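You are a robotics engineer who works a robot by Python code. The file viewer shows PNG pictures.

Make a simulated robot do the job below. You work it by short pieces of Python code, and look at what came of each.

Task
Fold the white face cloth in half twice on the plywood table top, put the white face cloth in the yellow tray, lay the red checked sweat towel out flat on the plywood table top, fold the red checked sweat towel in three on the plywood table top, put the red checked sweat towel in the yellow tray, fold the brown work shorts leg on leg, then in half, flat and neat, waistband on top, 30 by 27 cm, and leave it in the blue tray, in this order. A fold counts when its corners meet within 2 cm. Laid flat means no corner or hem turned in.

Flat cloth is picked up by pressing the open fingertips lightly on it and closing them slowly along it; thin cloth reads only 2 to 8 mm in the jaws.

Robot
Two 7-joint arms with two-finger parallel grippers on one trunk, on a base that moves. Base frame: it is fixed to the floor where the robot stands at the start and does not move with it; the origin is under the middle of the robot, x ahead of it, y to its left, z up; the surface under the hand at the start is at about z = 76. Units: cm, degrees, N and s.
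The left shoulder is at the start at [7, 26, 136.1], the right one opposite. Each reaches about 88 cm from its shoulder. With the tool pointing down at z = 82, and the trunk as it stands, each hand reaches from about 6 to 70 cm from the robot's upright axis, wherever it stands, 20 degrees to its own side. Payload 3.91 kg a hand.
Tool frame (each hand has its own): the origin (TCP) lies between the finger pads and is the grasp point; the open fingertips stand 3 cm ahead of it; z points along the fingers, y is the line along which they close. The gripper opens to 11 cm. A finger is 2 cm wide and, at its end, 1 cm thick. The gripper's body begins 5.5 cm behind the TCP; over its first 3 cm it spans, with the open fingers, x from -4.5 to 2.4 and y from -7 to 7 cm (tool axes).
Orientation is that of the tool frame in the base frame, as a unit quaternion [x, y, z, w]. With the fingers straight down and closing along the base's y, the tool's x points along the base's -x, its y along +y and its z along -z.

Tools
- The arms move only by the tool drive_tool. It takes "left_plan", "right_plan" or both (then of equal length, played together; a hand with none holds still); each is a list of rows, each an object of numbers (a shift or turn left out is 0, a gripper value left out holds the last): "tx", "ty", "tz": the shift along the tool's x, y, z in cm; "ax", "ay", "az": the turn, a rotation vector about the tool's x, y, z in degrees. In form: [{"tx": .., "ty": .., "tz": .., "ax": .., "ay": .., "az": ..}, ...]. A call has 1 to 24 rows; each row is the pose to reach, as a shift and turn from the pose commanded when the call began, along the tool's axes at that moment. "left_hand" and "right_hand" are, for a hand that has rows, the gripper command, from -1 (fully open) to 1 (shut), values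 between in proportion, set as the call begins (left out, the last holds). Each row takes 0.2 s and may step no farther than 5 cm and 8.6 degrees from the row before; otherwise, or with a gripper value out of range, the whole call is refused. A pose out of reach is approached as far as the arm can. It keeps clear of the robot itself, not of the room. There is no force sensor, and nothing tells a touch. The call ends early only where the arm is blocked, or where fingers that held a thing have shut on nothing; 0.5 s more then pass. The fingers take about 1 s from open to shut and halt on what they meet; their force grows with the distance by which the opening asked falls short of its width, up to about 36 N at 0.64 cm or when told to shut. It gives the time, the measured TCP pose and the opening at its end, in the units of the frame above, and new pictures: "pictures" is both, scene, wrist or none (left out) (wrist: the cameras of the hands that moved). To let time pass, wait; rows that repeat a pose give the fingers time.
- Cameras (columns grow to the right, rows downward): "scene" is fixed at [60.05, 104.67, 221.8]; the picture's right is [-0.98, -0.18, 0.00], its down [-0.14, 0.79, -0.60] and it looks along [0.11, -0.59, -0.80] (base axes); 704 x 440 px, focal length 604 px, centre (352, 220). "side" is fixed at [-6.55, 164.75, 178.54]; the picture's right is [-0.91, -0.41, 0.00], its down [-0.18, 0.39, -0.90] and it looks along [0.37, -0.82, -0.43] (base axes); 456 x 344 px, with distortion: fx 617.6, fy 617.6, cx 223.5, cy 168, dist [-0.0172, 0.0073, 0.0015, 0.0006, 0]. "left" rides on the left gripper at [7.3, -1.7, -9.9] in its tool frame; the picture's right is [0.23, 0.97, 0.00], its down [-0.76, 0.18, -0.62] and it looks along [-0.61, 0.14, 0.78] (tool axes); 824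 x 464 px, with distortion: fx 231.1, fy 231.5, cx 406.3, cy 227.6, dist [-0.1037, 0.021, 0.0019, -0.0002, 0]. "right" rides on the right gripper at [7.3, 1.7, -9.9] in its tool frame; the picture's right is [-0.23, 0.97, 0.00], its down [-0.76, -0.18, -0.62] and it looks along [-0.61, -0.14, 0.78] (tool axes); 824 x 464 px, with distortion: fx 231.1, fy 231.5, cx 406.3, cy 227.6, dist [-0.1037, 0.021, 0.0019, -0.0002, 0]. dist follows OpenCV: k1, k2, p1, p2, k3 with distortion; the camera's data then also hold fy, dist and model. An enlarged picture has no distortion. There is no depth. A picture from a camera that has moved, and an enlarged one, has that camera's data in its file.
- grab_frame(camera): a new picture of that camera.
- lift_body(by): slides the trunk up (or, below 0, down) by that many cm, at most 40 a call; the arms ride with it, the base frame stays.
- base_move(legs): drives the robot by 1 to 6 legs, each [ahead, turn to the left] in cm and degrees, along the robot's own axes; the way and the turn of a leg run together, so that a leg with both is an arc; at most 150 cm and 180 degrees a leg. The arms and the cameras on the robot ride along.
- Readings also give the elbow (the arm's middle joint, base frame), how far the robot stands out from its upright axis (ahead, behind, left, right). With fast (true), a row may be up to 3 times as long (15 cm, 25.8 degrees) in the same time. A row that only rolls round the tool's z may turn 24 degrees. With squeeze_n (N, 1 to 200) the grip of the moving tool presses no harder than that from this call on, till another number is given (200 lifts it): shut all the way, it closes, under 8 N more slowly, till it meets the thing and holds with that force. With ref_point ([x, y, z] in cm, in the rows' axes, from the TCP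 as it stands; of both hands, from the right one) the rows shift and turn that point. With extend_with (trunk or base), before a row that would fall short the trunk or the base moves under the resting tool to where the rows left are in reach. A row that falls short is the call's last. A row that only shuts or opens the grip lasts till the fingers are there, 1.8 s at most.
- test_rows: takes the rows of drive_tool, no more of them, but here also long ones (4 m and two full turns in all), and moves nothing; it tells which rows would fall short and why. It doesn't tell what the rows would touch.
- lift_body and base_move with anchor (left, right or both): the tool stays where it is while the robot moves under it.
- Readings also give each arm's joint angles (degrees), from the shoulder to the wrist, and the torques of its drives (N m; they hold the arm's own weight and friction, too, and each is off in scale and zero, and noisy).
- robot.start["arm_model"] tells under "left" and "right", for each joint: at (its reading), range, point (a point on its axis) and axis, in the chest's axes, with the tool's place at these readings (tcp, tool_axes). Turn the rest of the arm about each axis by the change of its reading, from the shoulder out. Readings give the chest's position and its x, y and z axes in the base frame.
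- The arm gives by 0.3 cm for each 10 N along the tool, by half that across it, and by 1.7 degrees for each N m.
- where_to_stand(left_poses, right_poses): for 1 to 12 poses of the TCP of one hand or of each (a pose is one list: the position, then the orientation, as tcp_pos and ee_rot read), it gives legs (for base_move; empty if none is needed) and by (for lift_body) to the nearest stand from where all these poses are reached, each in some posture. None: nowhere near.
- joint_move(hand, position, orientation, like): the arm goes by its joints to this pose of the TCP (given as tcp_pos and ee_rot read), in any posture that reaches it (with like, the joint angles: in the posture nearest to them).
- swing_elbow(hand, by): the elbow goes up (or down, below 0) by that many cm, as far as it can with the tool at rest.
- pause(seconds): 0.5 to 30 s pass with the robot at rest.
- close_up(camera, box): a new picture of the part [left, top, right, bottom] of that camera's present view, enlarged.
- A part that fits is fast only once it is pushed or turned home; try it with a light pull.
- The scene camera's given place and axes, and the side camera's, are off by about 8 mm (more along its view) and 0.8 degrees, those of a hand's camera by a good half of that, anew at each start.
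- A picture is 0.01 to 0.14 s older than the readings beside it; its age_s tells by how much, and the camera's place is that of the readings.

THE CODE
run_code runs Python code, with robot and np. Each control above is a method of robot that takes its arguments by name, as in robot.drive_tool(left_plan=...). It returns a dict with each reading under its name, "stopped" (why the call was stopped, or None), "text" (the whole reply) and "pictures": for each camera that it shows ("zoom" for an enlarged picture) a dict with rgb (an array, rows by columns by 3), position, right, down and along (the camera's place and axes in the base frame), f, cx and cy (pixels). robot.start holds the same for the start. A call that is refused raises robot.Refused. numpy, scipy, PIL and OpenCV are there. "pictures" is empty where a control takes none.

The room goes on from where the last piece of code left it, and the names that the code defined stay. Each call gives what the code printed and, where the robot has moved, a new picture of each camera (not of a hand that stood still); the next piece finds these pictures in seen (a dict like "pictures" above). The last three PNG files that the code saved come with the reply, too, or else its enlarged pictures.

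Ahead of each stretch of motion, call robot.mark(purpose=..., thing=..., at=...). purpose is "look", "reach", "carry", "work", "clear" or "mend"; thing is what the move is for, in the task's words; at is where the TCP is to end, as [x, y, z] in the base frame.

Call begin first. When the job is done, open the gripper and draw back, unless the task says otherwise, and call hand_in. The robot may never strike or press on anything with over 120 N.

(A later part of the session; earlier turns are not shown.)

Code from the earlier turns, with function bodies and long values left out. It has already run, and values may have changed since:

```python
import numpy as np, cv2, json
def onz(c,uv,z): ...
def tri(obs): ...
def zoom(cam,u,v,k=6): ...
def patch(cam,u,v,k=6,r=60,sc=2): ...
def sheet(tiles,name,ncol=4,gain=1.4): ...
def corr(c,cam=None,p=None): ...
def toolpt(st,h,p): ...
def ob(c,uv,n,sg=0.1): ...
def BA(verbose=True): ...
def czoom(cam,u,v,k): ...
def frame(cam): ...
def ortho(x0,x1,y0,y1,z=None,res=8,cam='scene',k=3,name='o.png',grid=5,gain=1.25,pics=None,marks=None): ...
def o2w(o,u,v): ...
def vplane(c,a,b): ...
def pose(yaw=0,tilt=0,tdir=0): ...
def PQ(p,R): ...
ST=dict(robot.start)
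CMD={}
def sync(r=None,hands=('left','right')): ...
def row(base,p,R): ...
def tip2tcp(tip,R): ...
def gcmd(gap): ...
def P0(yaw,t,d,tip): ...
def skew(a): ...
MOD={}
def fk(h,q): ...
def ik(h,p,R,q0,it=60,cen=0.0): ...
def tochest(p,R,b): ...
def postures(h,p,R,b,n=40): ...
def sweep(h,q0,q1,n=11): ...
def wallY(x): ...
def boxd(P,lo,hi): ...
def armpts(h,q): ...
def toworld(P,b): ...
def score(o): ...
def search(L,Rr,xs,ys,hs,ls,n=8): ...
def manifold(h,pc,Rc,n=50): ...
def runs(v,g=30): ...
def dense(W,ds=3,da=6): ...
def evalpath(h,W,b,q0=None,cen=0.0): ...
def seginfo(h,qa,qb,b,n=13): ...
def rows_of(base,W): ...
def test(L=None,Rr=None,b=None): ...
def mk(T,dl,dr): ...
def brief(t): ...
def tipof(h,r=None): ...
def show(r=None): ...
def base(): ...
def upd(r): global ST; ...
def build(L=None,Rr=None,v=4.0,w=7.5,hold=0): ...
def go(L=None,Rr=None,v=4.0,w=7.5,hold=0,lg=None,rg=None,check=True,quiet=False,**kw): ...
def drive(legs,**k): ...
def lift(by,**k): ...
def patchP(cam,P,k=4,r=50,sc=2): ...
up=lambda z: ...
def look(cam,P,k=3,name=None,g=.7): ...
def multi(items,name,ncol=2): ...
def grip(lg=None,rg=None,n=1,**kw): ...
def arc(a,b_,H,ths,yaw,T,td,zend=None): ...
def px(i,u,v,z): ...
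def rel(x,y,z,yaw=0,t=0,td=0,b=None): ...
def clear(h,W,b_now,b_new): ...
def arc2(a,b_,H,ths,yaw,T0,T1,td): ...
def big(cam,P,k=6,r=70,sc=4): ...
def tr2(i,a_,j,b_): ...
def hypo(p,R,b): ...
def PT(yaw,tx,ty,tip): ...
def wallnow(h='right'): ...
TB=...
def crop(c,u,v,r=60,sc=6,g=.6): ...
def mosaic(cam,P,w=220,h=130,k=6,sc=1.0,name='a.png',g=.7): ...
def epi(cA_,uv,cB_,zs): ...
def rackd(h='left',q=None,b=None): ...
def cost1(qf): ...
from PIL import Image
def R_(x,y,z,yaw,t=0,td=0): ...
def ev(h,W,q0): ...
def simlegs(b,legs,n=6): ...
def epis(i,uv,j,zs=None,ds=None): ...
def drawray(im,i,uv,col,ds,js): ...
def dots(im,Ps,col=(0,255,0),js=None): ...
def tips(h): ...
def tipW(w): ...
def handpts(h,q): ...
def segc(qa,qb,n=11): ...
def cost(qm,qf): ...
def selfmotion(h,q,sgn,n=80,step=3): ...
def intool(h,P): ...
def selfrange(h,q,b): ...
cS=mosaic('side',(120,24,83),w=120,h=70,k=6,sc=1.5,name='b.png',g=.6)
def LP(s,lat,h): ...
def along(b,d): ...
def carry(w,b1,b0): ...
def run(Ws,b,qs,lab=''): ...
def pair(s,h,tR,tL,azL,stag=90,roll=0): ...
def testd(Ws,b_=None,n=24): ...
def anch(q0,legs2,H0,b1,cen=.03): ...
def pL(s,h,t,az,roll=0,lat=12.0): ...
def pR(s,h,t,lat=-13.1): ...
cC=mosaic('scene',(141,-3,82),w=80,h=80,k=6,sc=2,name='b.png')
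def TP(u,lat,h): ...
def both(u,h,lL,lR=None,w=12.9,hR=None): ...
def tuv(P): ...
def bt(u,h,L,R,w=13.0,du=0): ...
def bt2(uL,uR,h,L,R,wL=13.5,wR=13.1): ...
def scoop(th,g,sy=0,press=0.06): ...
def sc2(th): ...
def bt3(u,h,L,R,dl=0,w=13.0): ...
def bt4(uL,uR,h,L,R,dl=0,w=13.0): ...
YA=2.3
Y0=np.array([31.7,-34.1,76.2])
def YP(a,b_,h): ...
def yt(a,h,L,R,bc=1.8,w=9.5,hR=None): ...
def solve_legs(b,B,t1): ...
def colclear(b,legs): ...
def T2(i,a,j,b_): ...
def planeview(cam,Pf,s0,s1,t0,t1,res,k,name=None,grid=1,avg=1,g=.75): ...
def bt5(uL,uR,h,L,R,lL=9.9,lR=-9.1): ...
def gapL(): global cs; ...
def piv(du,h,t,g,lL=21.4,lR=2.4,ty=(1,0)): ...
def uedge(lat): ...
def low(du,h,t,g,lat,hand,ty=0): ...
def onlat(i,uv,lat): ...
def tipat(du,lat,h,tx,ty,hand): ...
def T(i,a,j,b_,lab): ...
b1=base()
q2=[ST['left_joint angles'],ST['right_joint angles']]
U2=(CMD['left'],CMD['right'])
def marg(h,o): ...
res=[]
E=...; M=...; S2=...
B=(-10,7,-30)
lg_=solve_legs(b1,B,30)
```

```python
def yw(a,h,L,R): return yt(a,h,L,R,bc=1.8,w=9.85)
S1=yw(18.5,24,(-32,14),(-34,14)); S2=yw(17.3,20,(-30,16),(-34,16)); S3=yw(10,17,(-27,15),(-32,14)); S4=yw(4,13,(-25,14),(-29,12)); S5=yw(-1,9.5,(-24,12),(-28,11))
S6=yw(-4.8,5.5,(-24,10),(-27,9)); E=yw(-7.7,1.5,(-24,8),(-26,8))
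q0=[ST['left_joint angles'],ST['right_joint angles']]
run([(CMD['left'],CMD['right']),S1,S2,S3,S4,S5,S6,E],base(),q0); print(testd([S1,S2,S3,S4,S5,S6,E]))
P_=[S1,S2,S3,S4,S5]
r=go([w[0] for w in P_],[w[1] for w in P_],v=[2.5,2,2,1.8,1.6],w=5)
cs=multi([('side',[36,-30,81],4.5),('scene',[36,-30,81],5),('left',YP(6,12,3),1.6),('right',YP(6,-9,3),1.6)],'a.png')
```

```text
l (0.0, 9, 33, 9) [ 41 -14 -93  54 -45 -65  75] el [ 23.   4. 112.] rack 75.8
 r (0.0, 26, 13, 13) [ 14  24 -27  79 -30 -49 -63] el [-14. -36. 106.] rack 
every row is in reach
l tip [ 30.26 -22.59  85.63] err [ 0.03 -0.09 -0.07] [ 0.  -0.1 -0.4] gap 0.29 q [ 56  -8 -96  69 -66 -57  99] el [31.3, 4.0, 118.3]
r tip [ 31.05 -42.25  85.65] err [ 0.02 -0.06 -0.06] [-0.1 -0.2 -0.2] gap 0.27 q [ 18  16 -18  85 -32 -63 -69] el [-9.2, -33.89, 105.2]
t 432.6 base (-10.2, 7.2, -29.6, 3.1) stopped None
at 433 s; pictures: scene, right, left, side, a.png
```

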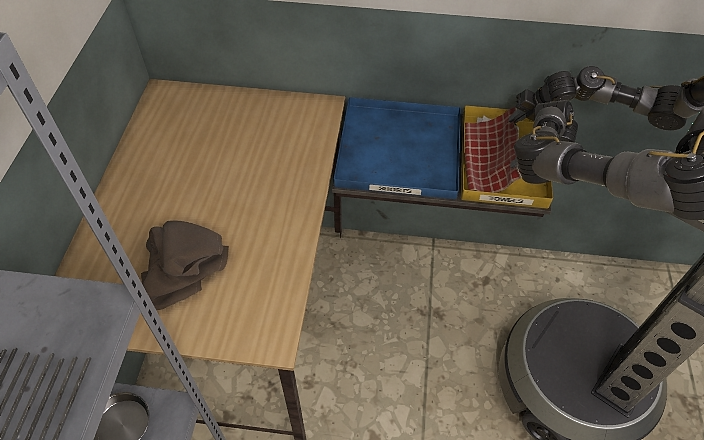

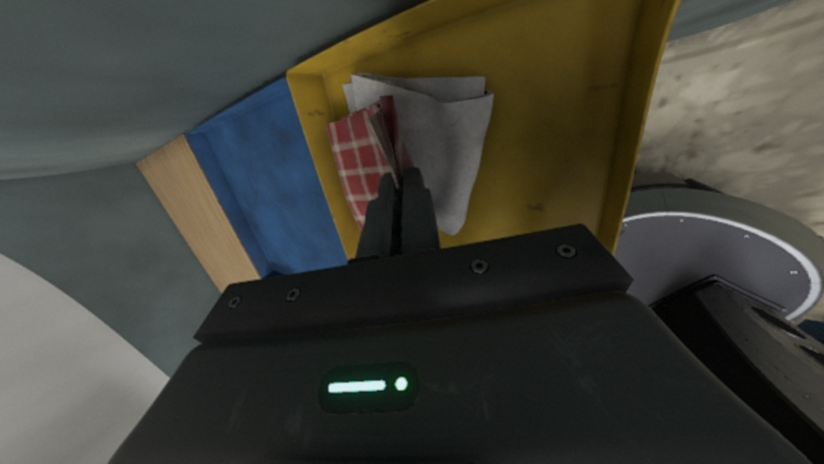

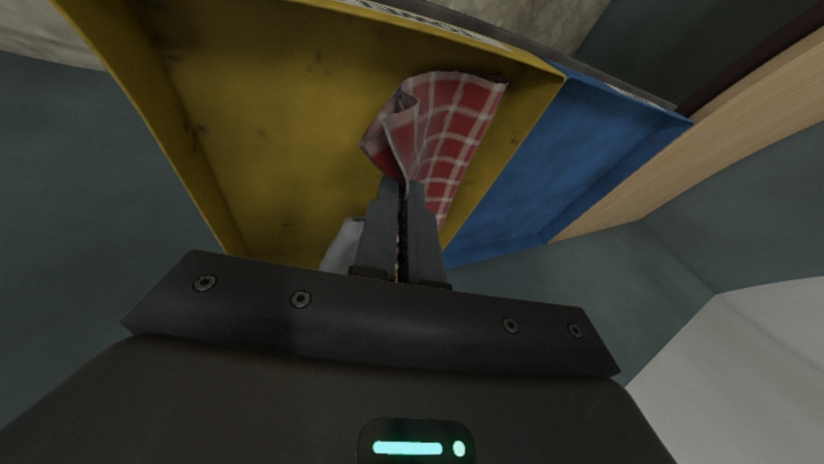

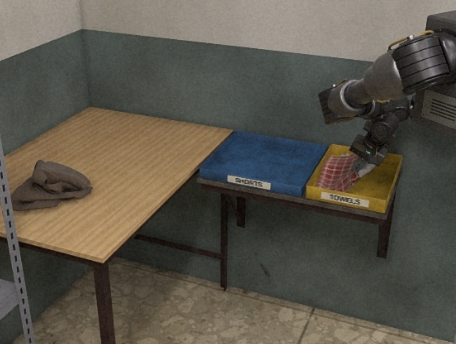

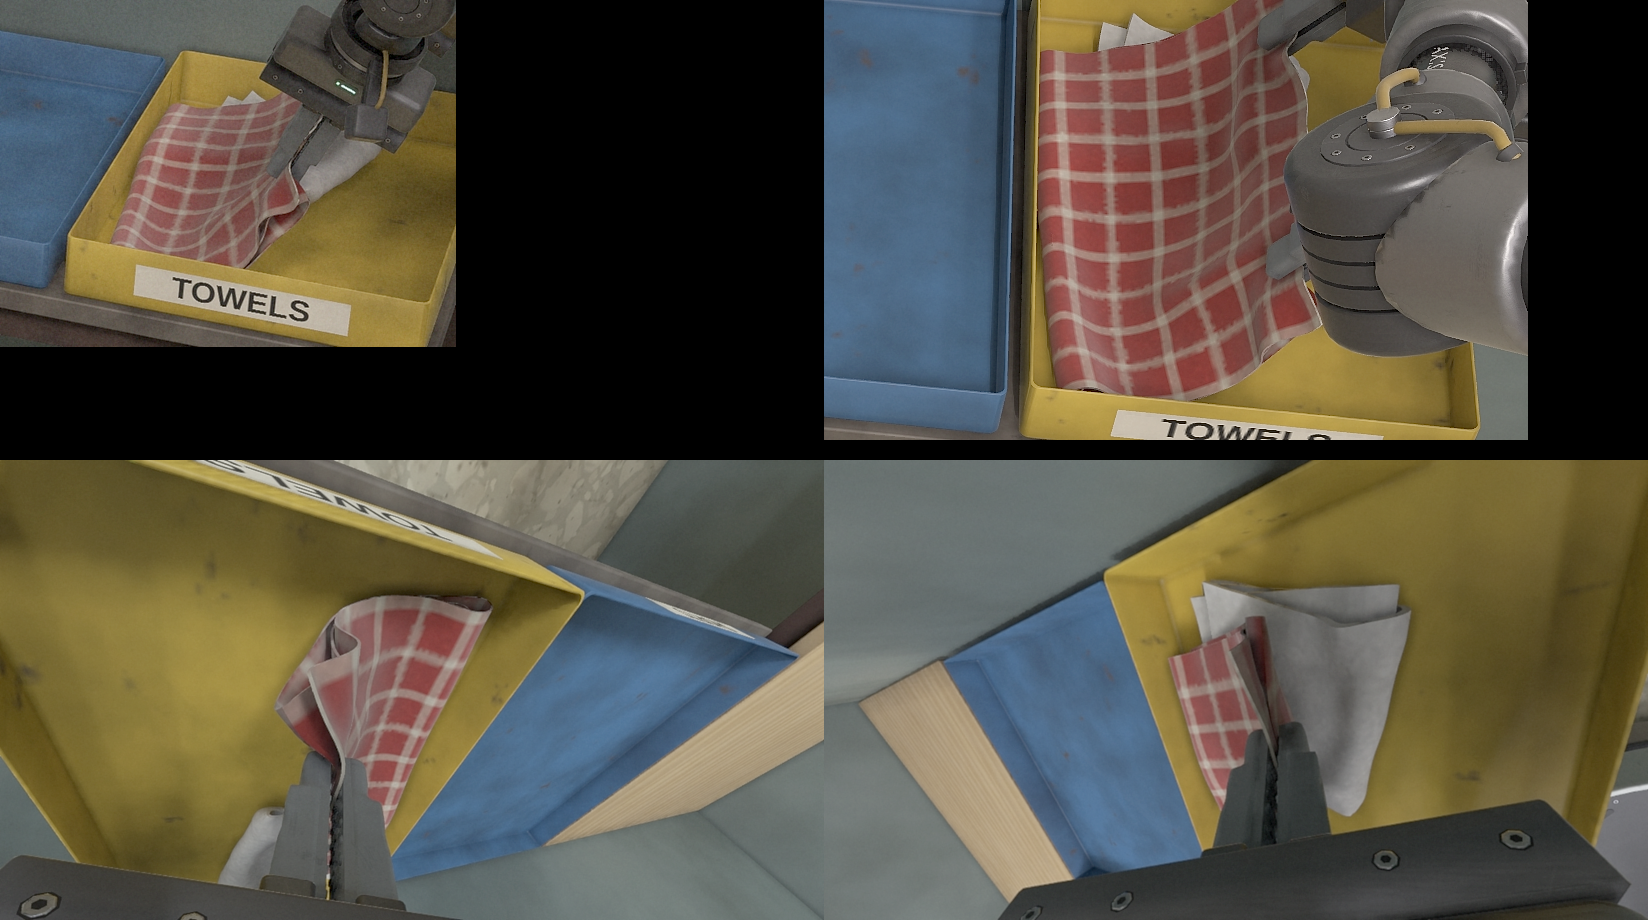

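```python
S6=(yw(-5.2,5.0,(-24,9),(-27,9))[0],yw(-4.6,6.0,(-24,9),(-27,9))[1])
S7=(yw(-7.2,2.8,(-24,7),(-27,9))[0],yw(-6.4,3.8,(-24,9),(-27,8))[1])
print(testd([S6,S7]))
r=go([S6[0],S7[0]],[S6[1],S7[1]],v=1.3,w=4)
cs=multi([('side',[30,-25,79],7),('scene',[32,-30,79],5),('left',YP(-4,14,1),2.2),('right',YP(-4,-10,2),2.2)],'a.png')
```

```text
every row is in reach
l tip [ 24.02 -22.78  79.  ] err [-0.02 -0.03  0.  ] [ 0.  -0.  -0.3] gap 0.29 q [  48  -18 -102   52  -58  -56   93] el [24.1, 1.2, 115.3]
r tip [ 25.59 -42.47  79.93] err [-0.04 -0.07 -0.07] [-0.  -0.   0.1] gap 0.29 q [ 12  18 -17  82 -32 -54 -72] el [-13.6, -33.6, 104.4]
t 435.0 base (-10.2, 7.1, -29.6, 3.1) stopped None
at 435 s; pictures: scene, right, left, side, a.png
```

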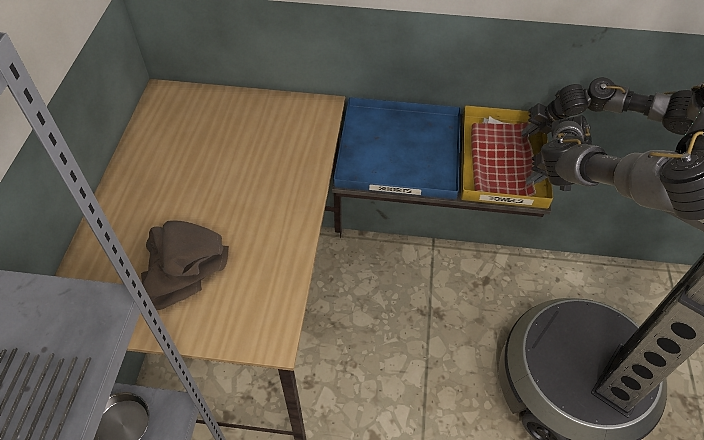

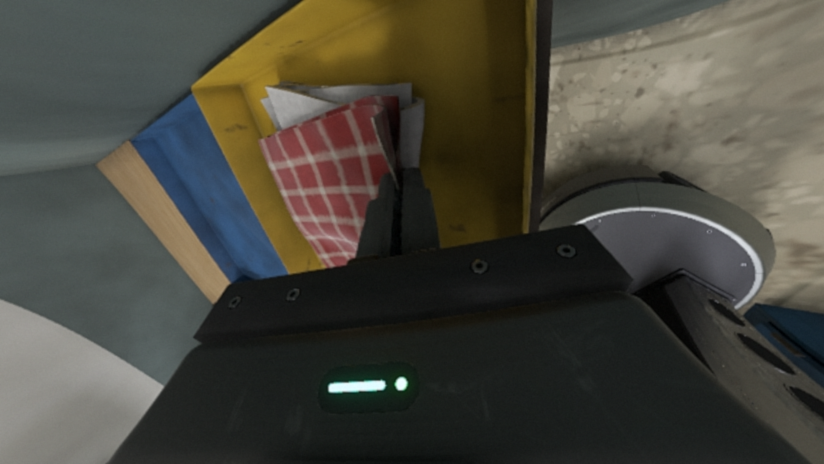

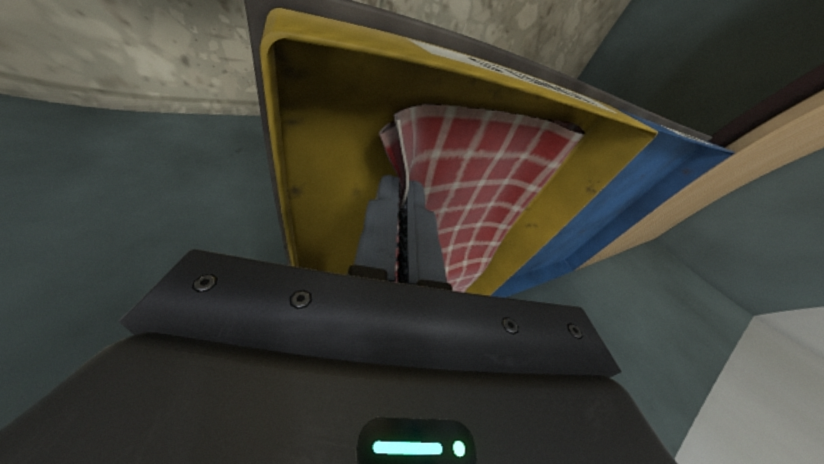

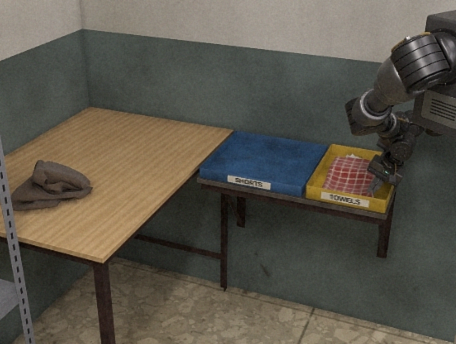

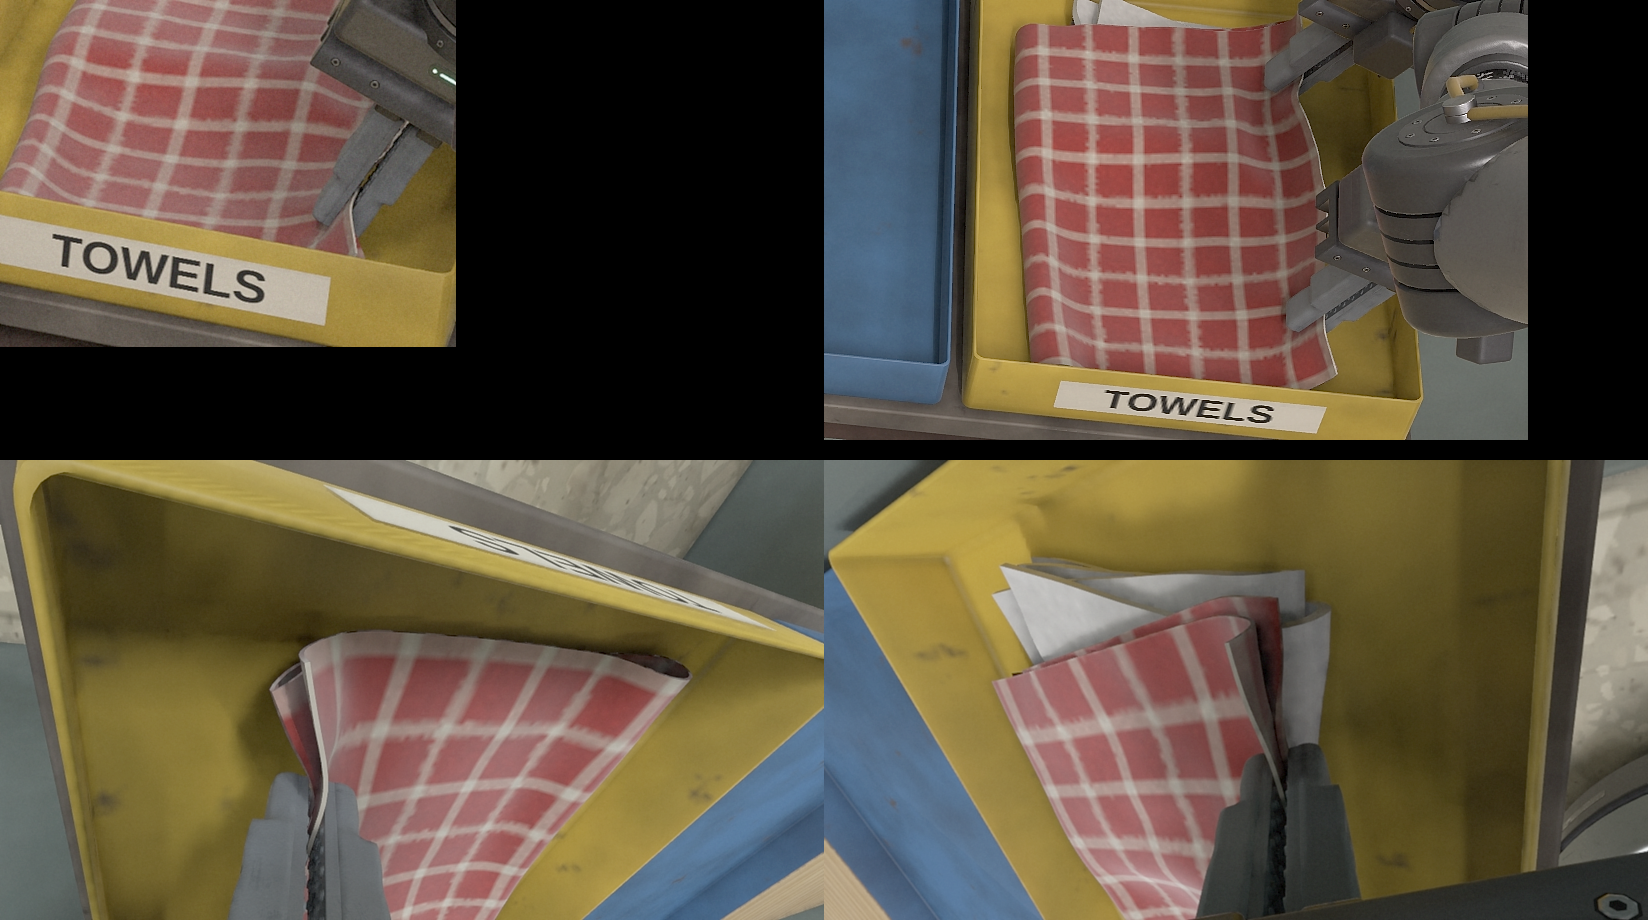

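```python
import time
show()
print(CMD)
```

```text
l tip [ 24.02 -22.78  79.  ] err [-0.02 -0.03  0.  ] [ 0.  -0.  -0.3] gap 0.29 q [  48  -18 -102   52  -58  -56   93] el [24.1, 1.2, 115.3]
r tip [ 25.59 -42.47  79.93] err [-0.04 -0.07 -0.07] [-0.  -0.   0.1] gap 0.29 q [ 12  18 -17  82 -32 -54 -72] el [-13.6, -33.6, 104.4]
t 435.0 base (-10.2, 7.1, -29.6, 3.1) stopped None
{'left': (array([ 22.82, -22.39,  81.72]), Rotation.from_matrix(array([[-0.01,  0.91,  0.41],
                            [ 0.99,  0.07, -0.12],
                            [-0.13,  0.4 , -0.91]]))), 'right': (array([ 24.27, -42.  ,  82.64]), Rotation.from_matrix(array([[ 0.  , -0.89,  0.45],
                            [-0.99, -0.07, -0.13],
                            [ 0.15, -0.45, -0.88]])))}
at 435 s; pictures: none, as the robot has not moved
```

```python
print(Y0,YA)
cs=multi([('scene',(30,-33,77),3),('side',(30,-33,77),3),('left',(28,-27,77),1),('right',(28,-38,77),1)],'a.png')
```

```text
[ 31.7 -34.1  76.2] 2.3
at 435 s; pictures: a.png
```

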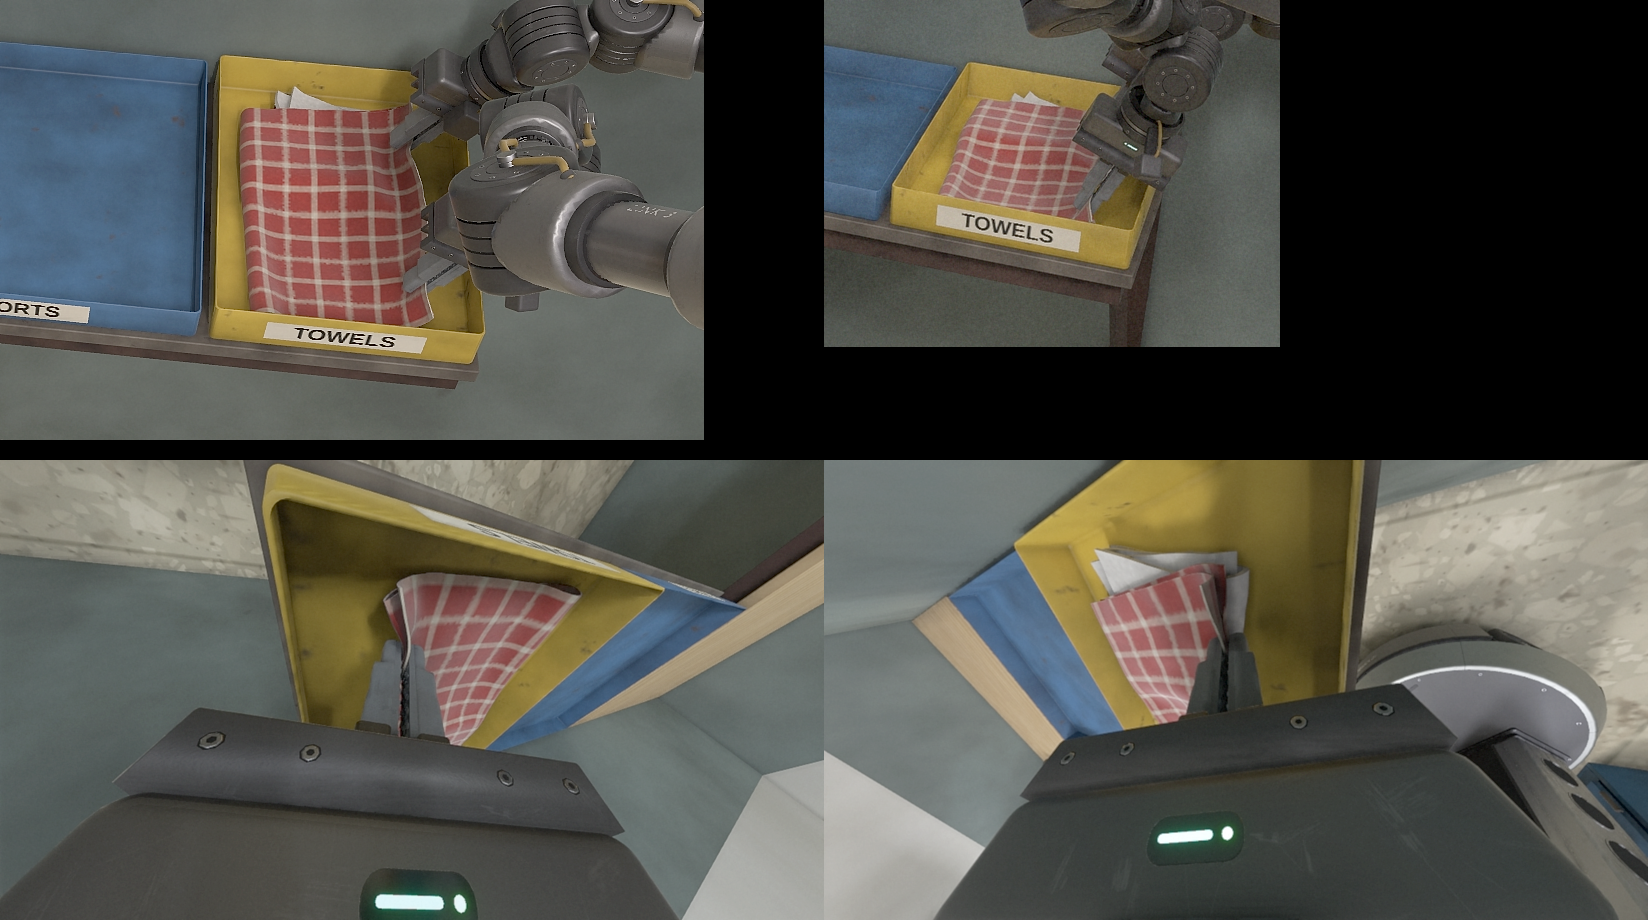

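```python
L1=yw(-7.9,1.5,(-26,7),(-26,8))[0]; R1=yw(-7.1,2.5,(-26,7),(-31,8))[1]
print(test([L1],[R1]))
run([(CMD['left'],CMD['right']),(L1,R1)],base(),[ST['left_joint angles'],ST['right_joint angles']])
robot.mark(purpose='carry',thing='red checked sweat towel',at=[float(x) for x in L1[0]])
go([L1],[R1],v=0.6,w=2.5)
cs=multi([('scene',(30,-33,77),4),('side',(30,-33,77),4),('left',(25,-20,78),2.5),('right',(27,-46,79),2.5)],'a.png')
```

```text
every row is in reach
 l (0.0, 6, 33, 9) [ 44 -17 -99  50 -51 -62  84] el [ 23.   2. 114.] rack 97.6
 r (0.0, 42, 13, 17) [  9  20 -19  82 -27 -47 -73] el [-15. -34. 104.] rack 
l tip [ 23.3  -22.85  77.71] err [-0.04 -0.08  0.02] [ 0.2 -0.  -0.2] gap 0.29 q [ 33 -11 -84  58 -21 -76  44] el [21.1, 7.3, 108.8]
r tip [ 24.88 -42.53  78.67] err [-0.05 -0.09 -0.03] [-0.2  0.  -0.1] gap 0.29 q [  9  20 -18  82 -27 -48 -74] el [-15.5, -33.5, 104.2]
t 437.4 base (-10.2, 7.1, -29.6, 3.1) stopped None
at 437 s; pictures: scene, right, left, side, a.png
```

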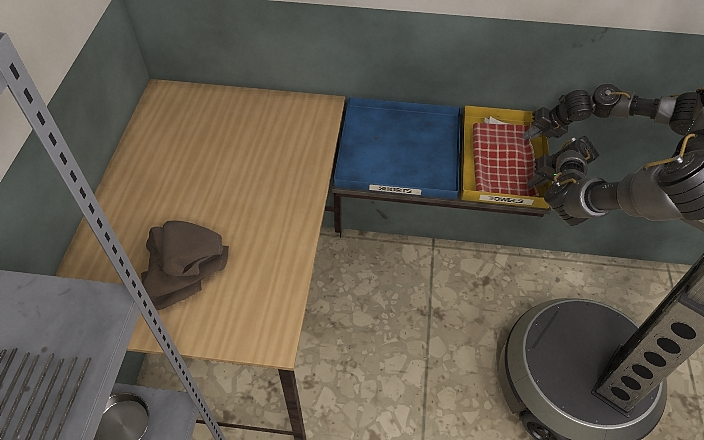

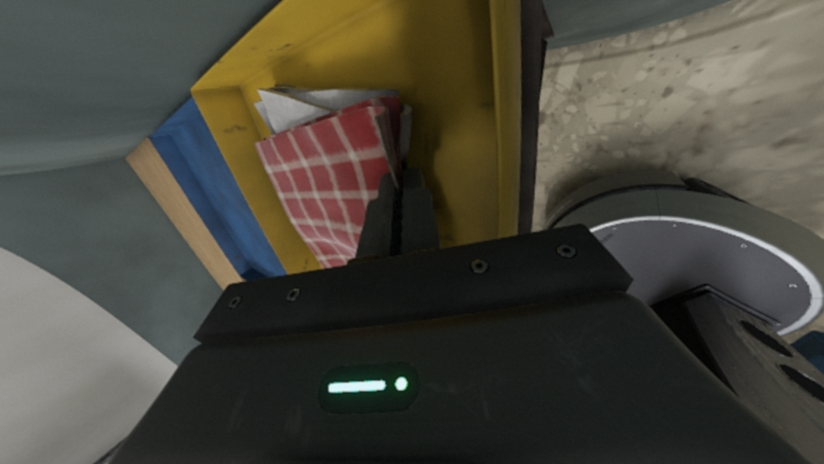

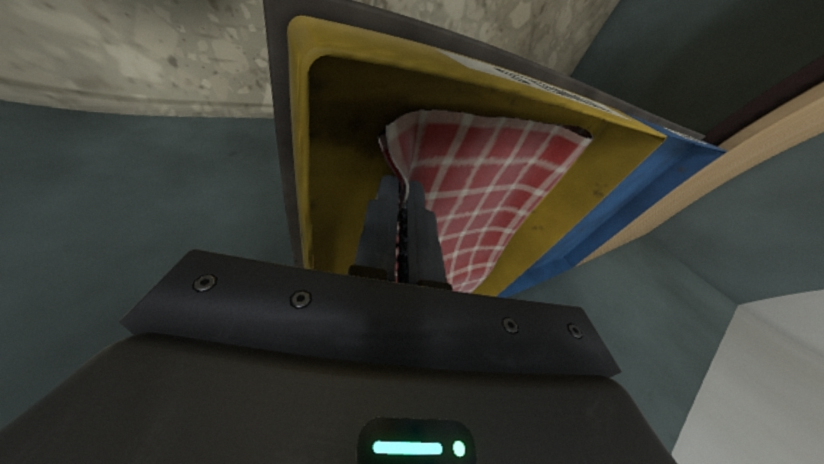

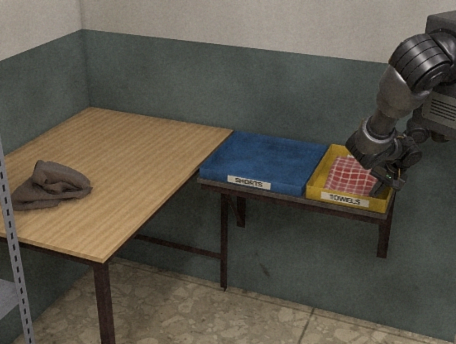

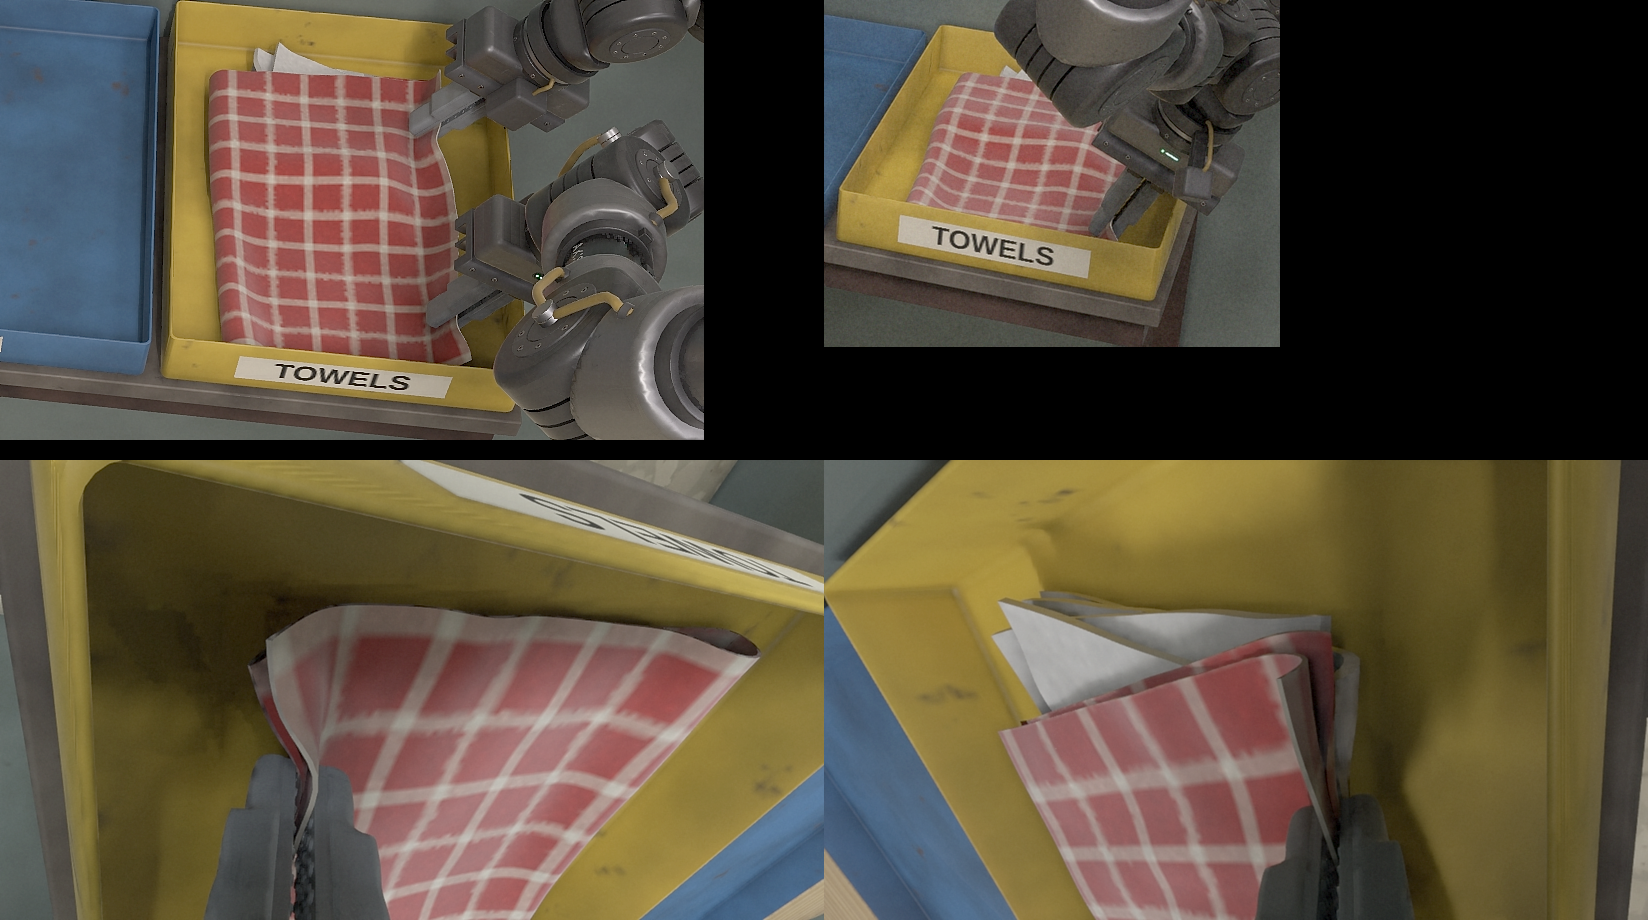

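```python
cs=multi([('scene',(25,-46,79),8),('side',(25,-46,79),8),('right',(25,-47,79),4),('scene',(23,-20,78),8)],'a.png')
def toY(P):
    d=np.array(P)-Y0; c,s=np.cos(np.radians(YA)),np.sin(np.radians(YA)); return np.array([d[0]*c+d[1]*s,-d[0]*s+d[1]*c,d[2]])
```

```text
at 437 s; pictures: a.png
```

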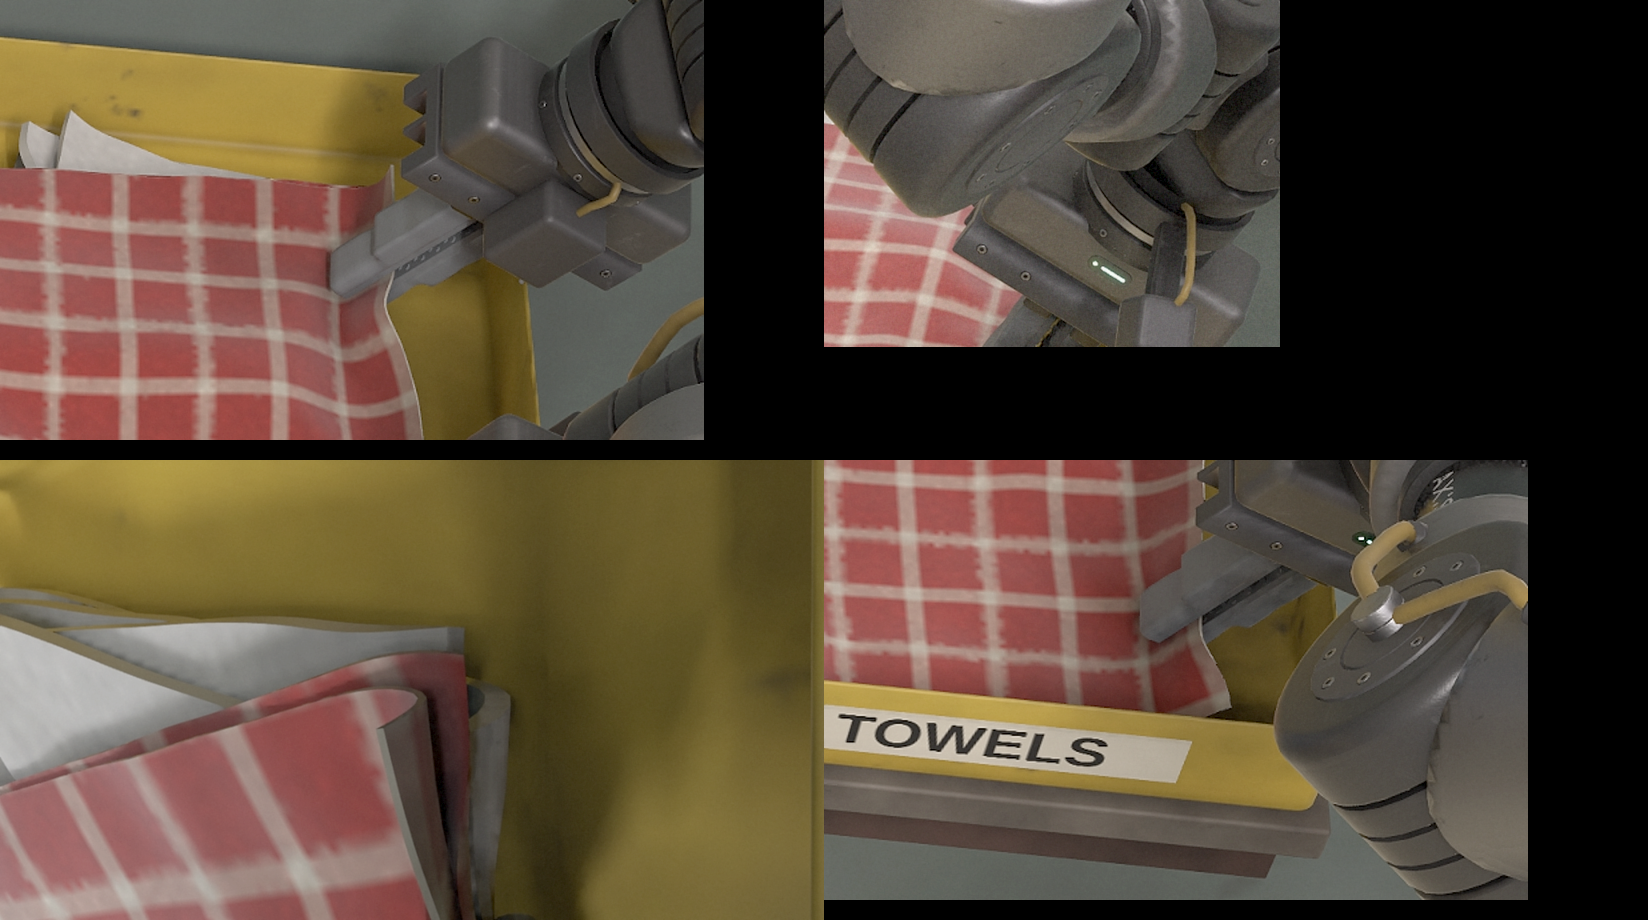

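```python
for a_,b_ in [((391,165),(380,728)),((378,181),(418,700)),((330,184),(330,690))]:
    P,e=tr2(0,a_,2,b_); print(toY(P).round(2),e)
print(toY(cs[2]['position']), toY(tipof('right')),toY(tipof('left')))
cs2=cs
cs=multi([('scene',(38,-48,79),8),('right',(34,-48,78),3)],'a.png')
```

```text
[ -8.29 -12.59   5.12] 0.04
[ -8.06 -12.79   3.96] 0.06
[ -6.17 -13.07   3.4 ] 0.05
[-15.42 -12.97  13.57] [-7.15 -8.15  2.47] [-7.94 11.58  1.51]
at 437 s; pictures: a.png
```

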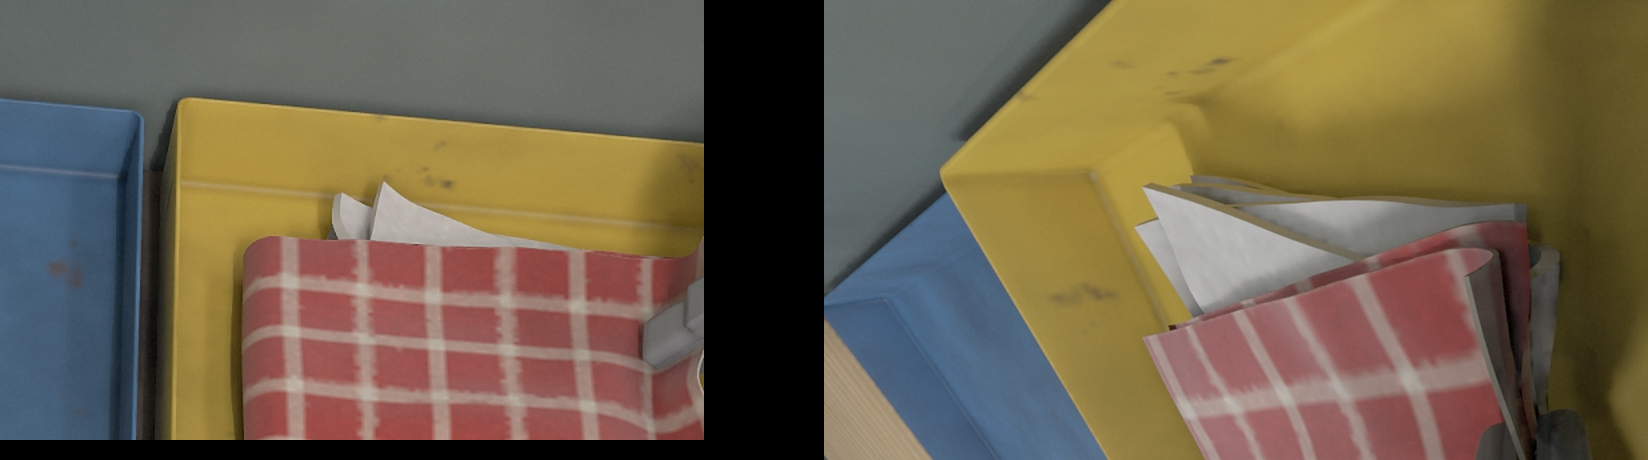

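```python
for a_,b_ in [((385,183),(1143,187)),((340,192),(1137,227)),((340,192),(1175,186)),((340,192),(1192,177))]:
    P,e=tr2(0,a_,1,b_); print(toY(P).round(2),e)
for uv in [(1175,186),(1192,177),(1525,205),(1560,252)]:
    for z in (76.4,77,78): print(uv,z,toY(px(1,*uv,z)).round(1))
c1=mosaic('right',YP(4,-16,2),w=110,h=70,k=6,sc=2,name='a.png')
c2=mosaic('scene',YP(4,-16,2),w=50,h=30,k=6,sc=3,name='b.png')
c3=mosaic('side',YP(4,-16,2),w=50,h=30,k=6,sc=3,name='c.png')
```

```text
[  4.39 -16.22   3.04] 0.04
[  6.24 -15.54   2.84] 0.11
[  5.94 -16.65   1.47] 0.36
[  5.82 -16.94   1.  ] 0.52
(1175, 186) 76.4 [  7.6 -16.7   0.2]
(1175, 186) 77 [  6.6 -16.5   0.8]
(1175, 186) 78 [  4.9 -16.2   1.8]
(1192, 177) 76.4 [  6.4 -16.7   0.2]
(1192, 177) 77 [  5.4 -16.5   0.8]
(1192, 177) 78 [  3.8 -16.3   1.8]
(1525, 205) 76.4 [ -6.5 -13.6   0.2]
(1525, 205) 77 [ -6.9 -13.5   0.8]
(1525, 205) 78 [ -7.6 -13.5   1.8]
(1560, 252) 76.4 [ -7.3 -12.5   0.2]
(1560, 252) 77 [ -7.6 -12.5   0.8]
(1560, 252) 78 [ -8.2 -12.5   1.8]
at 437 s; pictures: a.png, b.png, c.png
```

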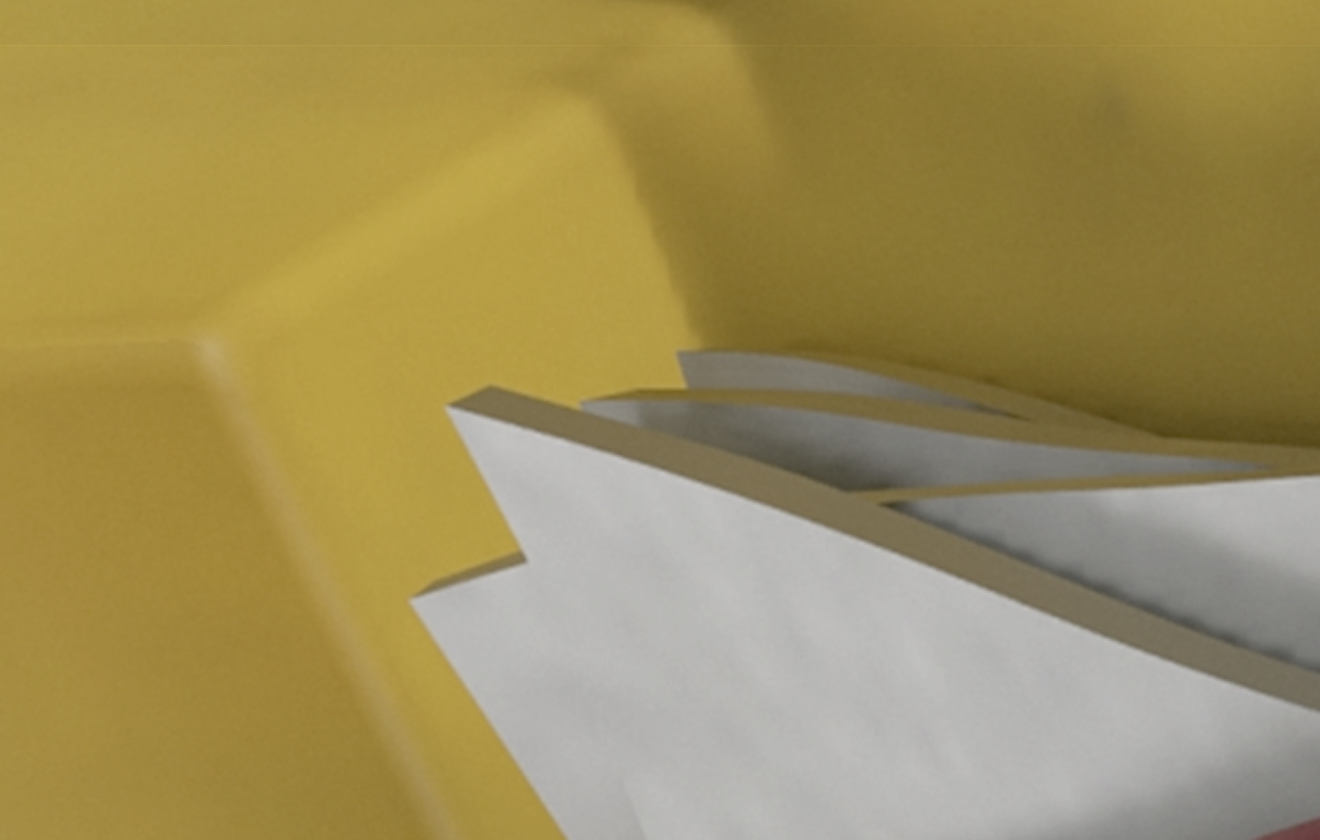

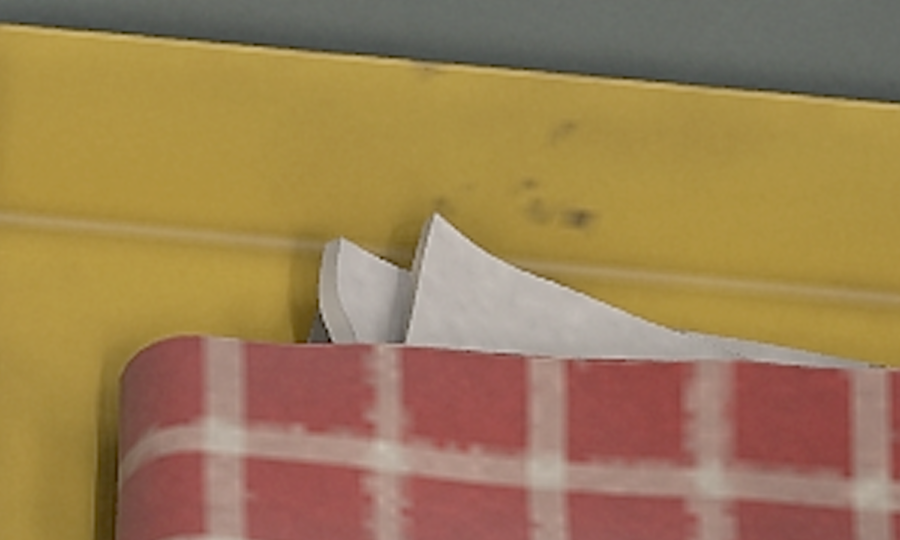

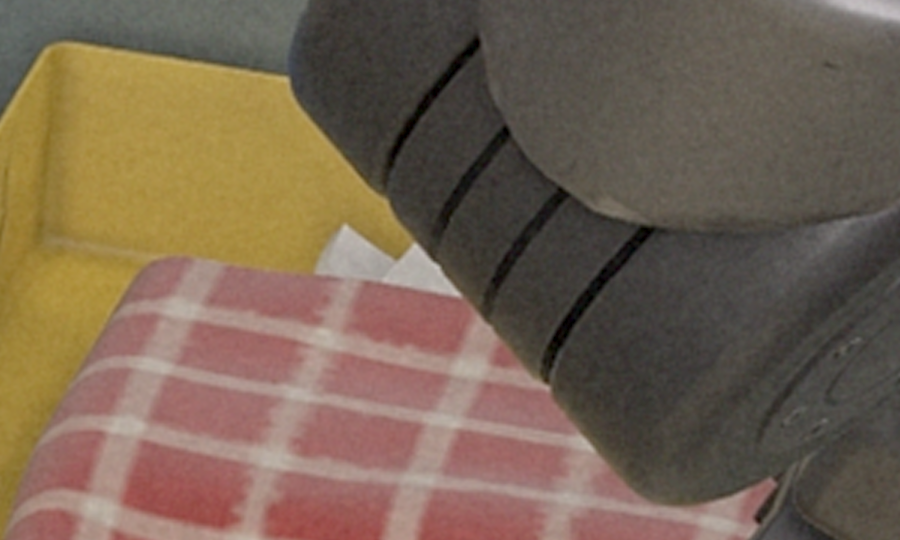

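```python
import os,glob
fs=sorted(glob.glob('*.png'),key=os.path.getmtime)
print(os.getcwd(),len(fs)); print([(f,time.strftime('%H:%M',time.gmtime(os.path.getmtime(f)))) for f in fs][-40:])
def haspic(v): return isinstance(v,dict) and 'rgb' in v
names=[]
for k,v in list(globals().items()):
    if haspic(v): names.append((k,v.get('cam'),v['rgb'].shape[:2],np.round(v['position']).tolist(),round(v['f'])))
    elif isinstance(v,list) and v and haspic(v[0]): names.append((k,'list',[(x.get('cam'),round(x['f']),np.round(x['position']).tolist()) for x in v if haspic(x)][:4]))
for n in names: print(n)
```

```text
/workdir/runs/start0 4
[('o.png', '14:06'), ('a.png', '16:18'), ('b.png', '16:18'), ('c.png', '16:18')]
('v', None, (344, 456), [-7.0, 165.0, 179.0], 618)
('zd', None, (347, 456), [-7.0, 165.0, 179.0], 1068)
('sd', 'side', (344, 456), [-7.0, 165.0, 178.0], 618)
('sc', 'scene', (440, 704), [60.0, 106.0, 223.0], 604)
('TS', 'list', [('scene', 7247, [60.0, 105.0, 222.0]), ('scene', 7247, [60.0, 105.0, 222.0]), ('scene', 7247, [60.0, 105.0, 222.0]), ('scene', 7247, [60.0, 105.0, 222.0])])
('TD', 'list', [('side', 7414, [-7.0, 165.0, 179.0]), ('side', 7390, [-7.0, 165.0, 179.0]), ('side', 7406, [-7.0, 165.0, 179.0]), ('side', 7382, [-7.0, 165.0, 179.0])])
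('TR', 'list', [('right', 1564, [41.0, -39.0, 112.0]), ('right', 1454, [41.0, -39.0, 112.0]), ('right', 1538, [41.0, -39.0, 112.0]), ('right', 1459, [41.0, -39.0, 112.0])])
('TL', 'list', [('left', 1436, [45.0, 2.0, 115.0]), ('left', 1673, [45.0, 2.0, 115.0]), ('left', 1611, [45.0, 2.0, 115.0]), ('left', 1688, [45.0, 2.0, 115.0])])
('c', 'right', (990, 858), [78.0, -14.0, 97.0], 1525)
('cs', 'list', [('scene', 4836, [60.0, 106.0, 223.0]), ('right', 575, [17.0, -48.0, 90.0])])
('c1_', 'right', (460, 824), [100.0, -33.0, 93.0], 765)
('TB', 'list', [('scene', 14511, [60.0, 106.0, 223.0]), ('side', 14796, [-7.0, 165.0, 178.0]), ('right', 2422, [33.0, -32.0, 101.0]), ('right', 2653, [33.0, -32.0, 101.0])])
('cA', 'right', (460, 824), [56.0, -42.0, 97.0], 1319)
('cB', 'right', (460, 824), [60.0, -43.0, 92.0], 1326)
('mA', 'scene', (840, 1440), [60.0, 106.0, 223.0], 7253)
('mB', 'side', (720, 1440), [-7.0, 165.0, 178.0], 8893)
('lf', 'left', (464, 824), [104.0, 24.0, 113.0], 231)
('mC', 'right', (972, 1188), [121.0, -33.0, 107.0], 2496)
('mD', 'right', (972, 1188), [131.0, -34.0, 107.0], 2496)
('cS', 'side', (630, 1080), [-7.0, 165.0, 178.0], 5558)
('cC', 'scene', (960, 960), [60.0, 106.0, 223.0], 7253)
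('c1', 'right', (840, 1320), [17.0, -48.0, 90.0], 2773)
('c2', 'scene', (540, 900), [60.0, 106.0, 223.0], 10879)
('c3', 'side', (540, 900), [-7.0, 165.0, 178.0], 11117)
('cR0', 'right', (990, 990), [69.0, -17.0, 127.0], 1525)
('cR1', 'right', (1170, 990), [51.0, -5.0, 95.0], 2080)
('cS1', 'side', (840, 840), [-7.0, 165.0, 178.0], 7411)
('cC1', 'scene', (827, 827), [60.0, 106.0, 223.0], 8341)
('cR2', 'right', (864, 1224), [60.0, 1.0, 95.0], 1664)
('cR3', 'right', (720, 1020), [60.0, 1.0, 95.0], 1387)
('cl', 'left', (464, 824), [61.0, 33.0, 103.0], 231)
('co', 'left', (464, 824), [116.0, 5.0, 128.0], 231)
('cL', 'left', (1000, 1100), [132.0, 7.0, 91.0], 1156)
('c0', 'list', [('left', 644, [118.0, 15.0, 92.0]), ('side', 4920, [-7.0, 165.0, 178.0]), ('right', 600, [100.0, -2.0, 95.0])])
('cs2', 'list', [('scene', 4836, [60.0, 106.0, 223.0]), ('side', 4927, [-7.0, 165.0, 178.0]), ('right', 802, [17.0, -48.0, 90.0]), ('scene', 4836, [60.0, 106.0, 223.0])])
at 437 s; pictures: none, as the robot has not moved
```

```python
def sheet(L,name,ncol=2,g=.7):
    h=max(c['rgb'].shape[0] for c in L); w=max(c['rgb'].shape[1] for c in L); nr=(len(L)+ncol-1)//ncol
    out=np.zeros((nr*h,ncol*w,3),np.uint8)
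    for i,c in enumerate(L):
        a,b_=c['rgb'].shape[:2]; out[(i//ncol)*h:(i//ncol)*h+a,(i%ncol)*w:(i%ncol)*w+b_]=np.clip(255*(c['rgb']/255.)**g,0,255); c['off']=((i%ncol)*w,(i//ncol)*h)
    Image.fromarray(out).save(name); return L
print(len(TB)); cs=sheet(TB,'a.png')
sheet([cS,cC],'b.png');
```

```text
4
at 437 s; pictures: a.png
```

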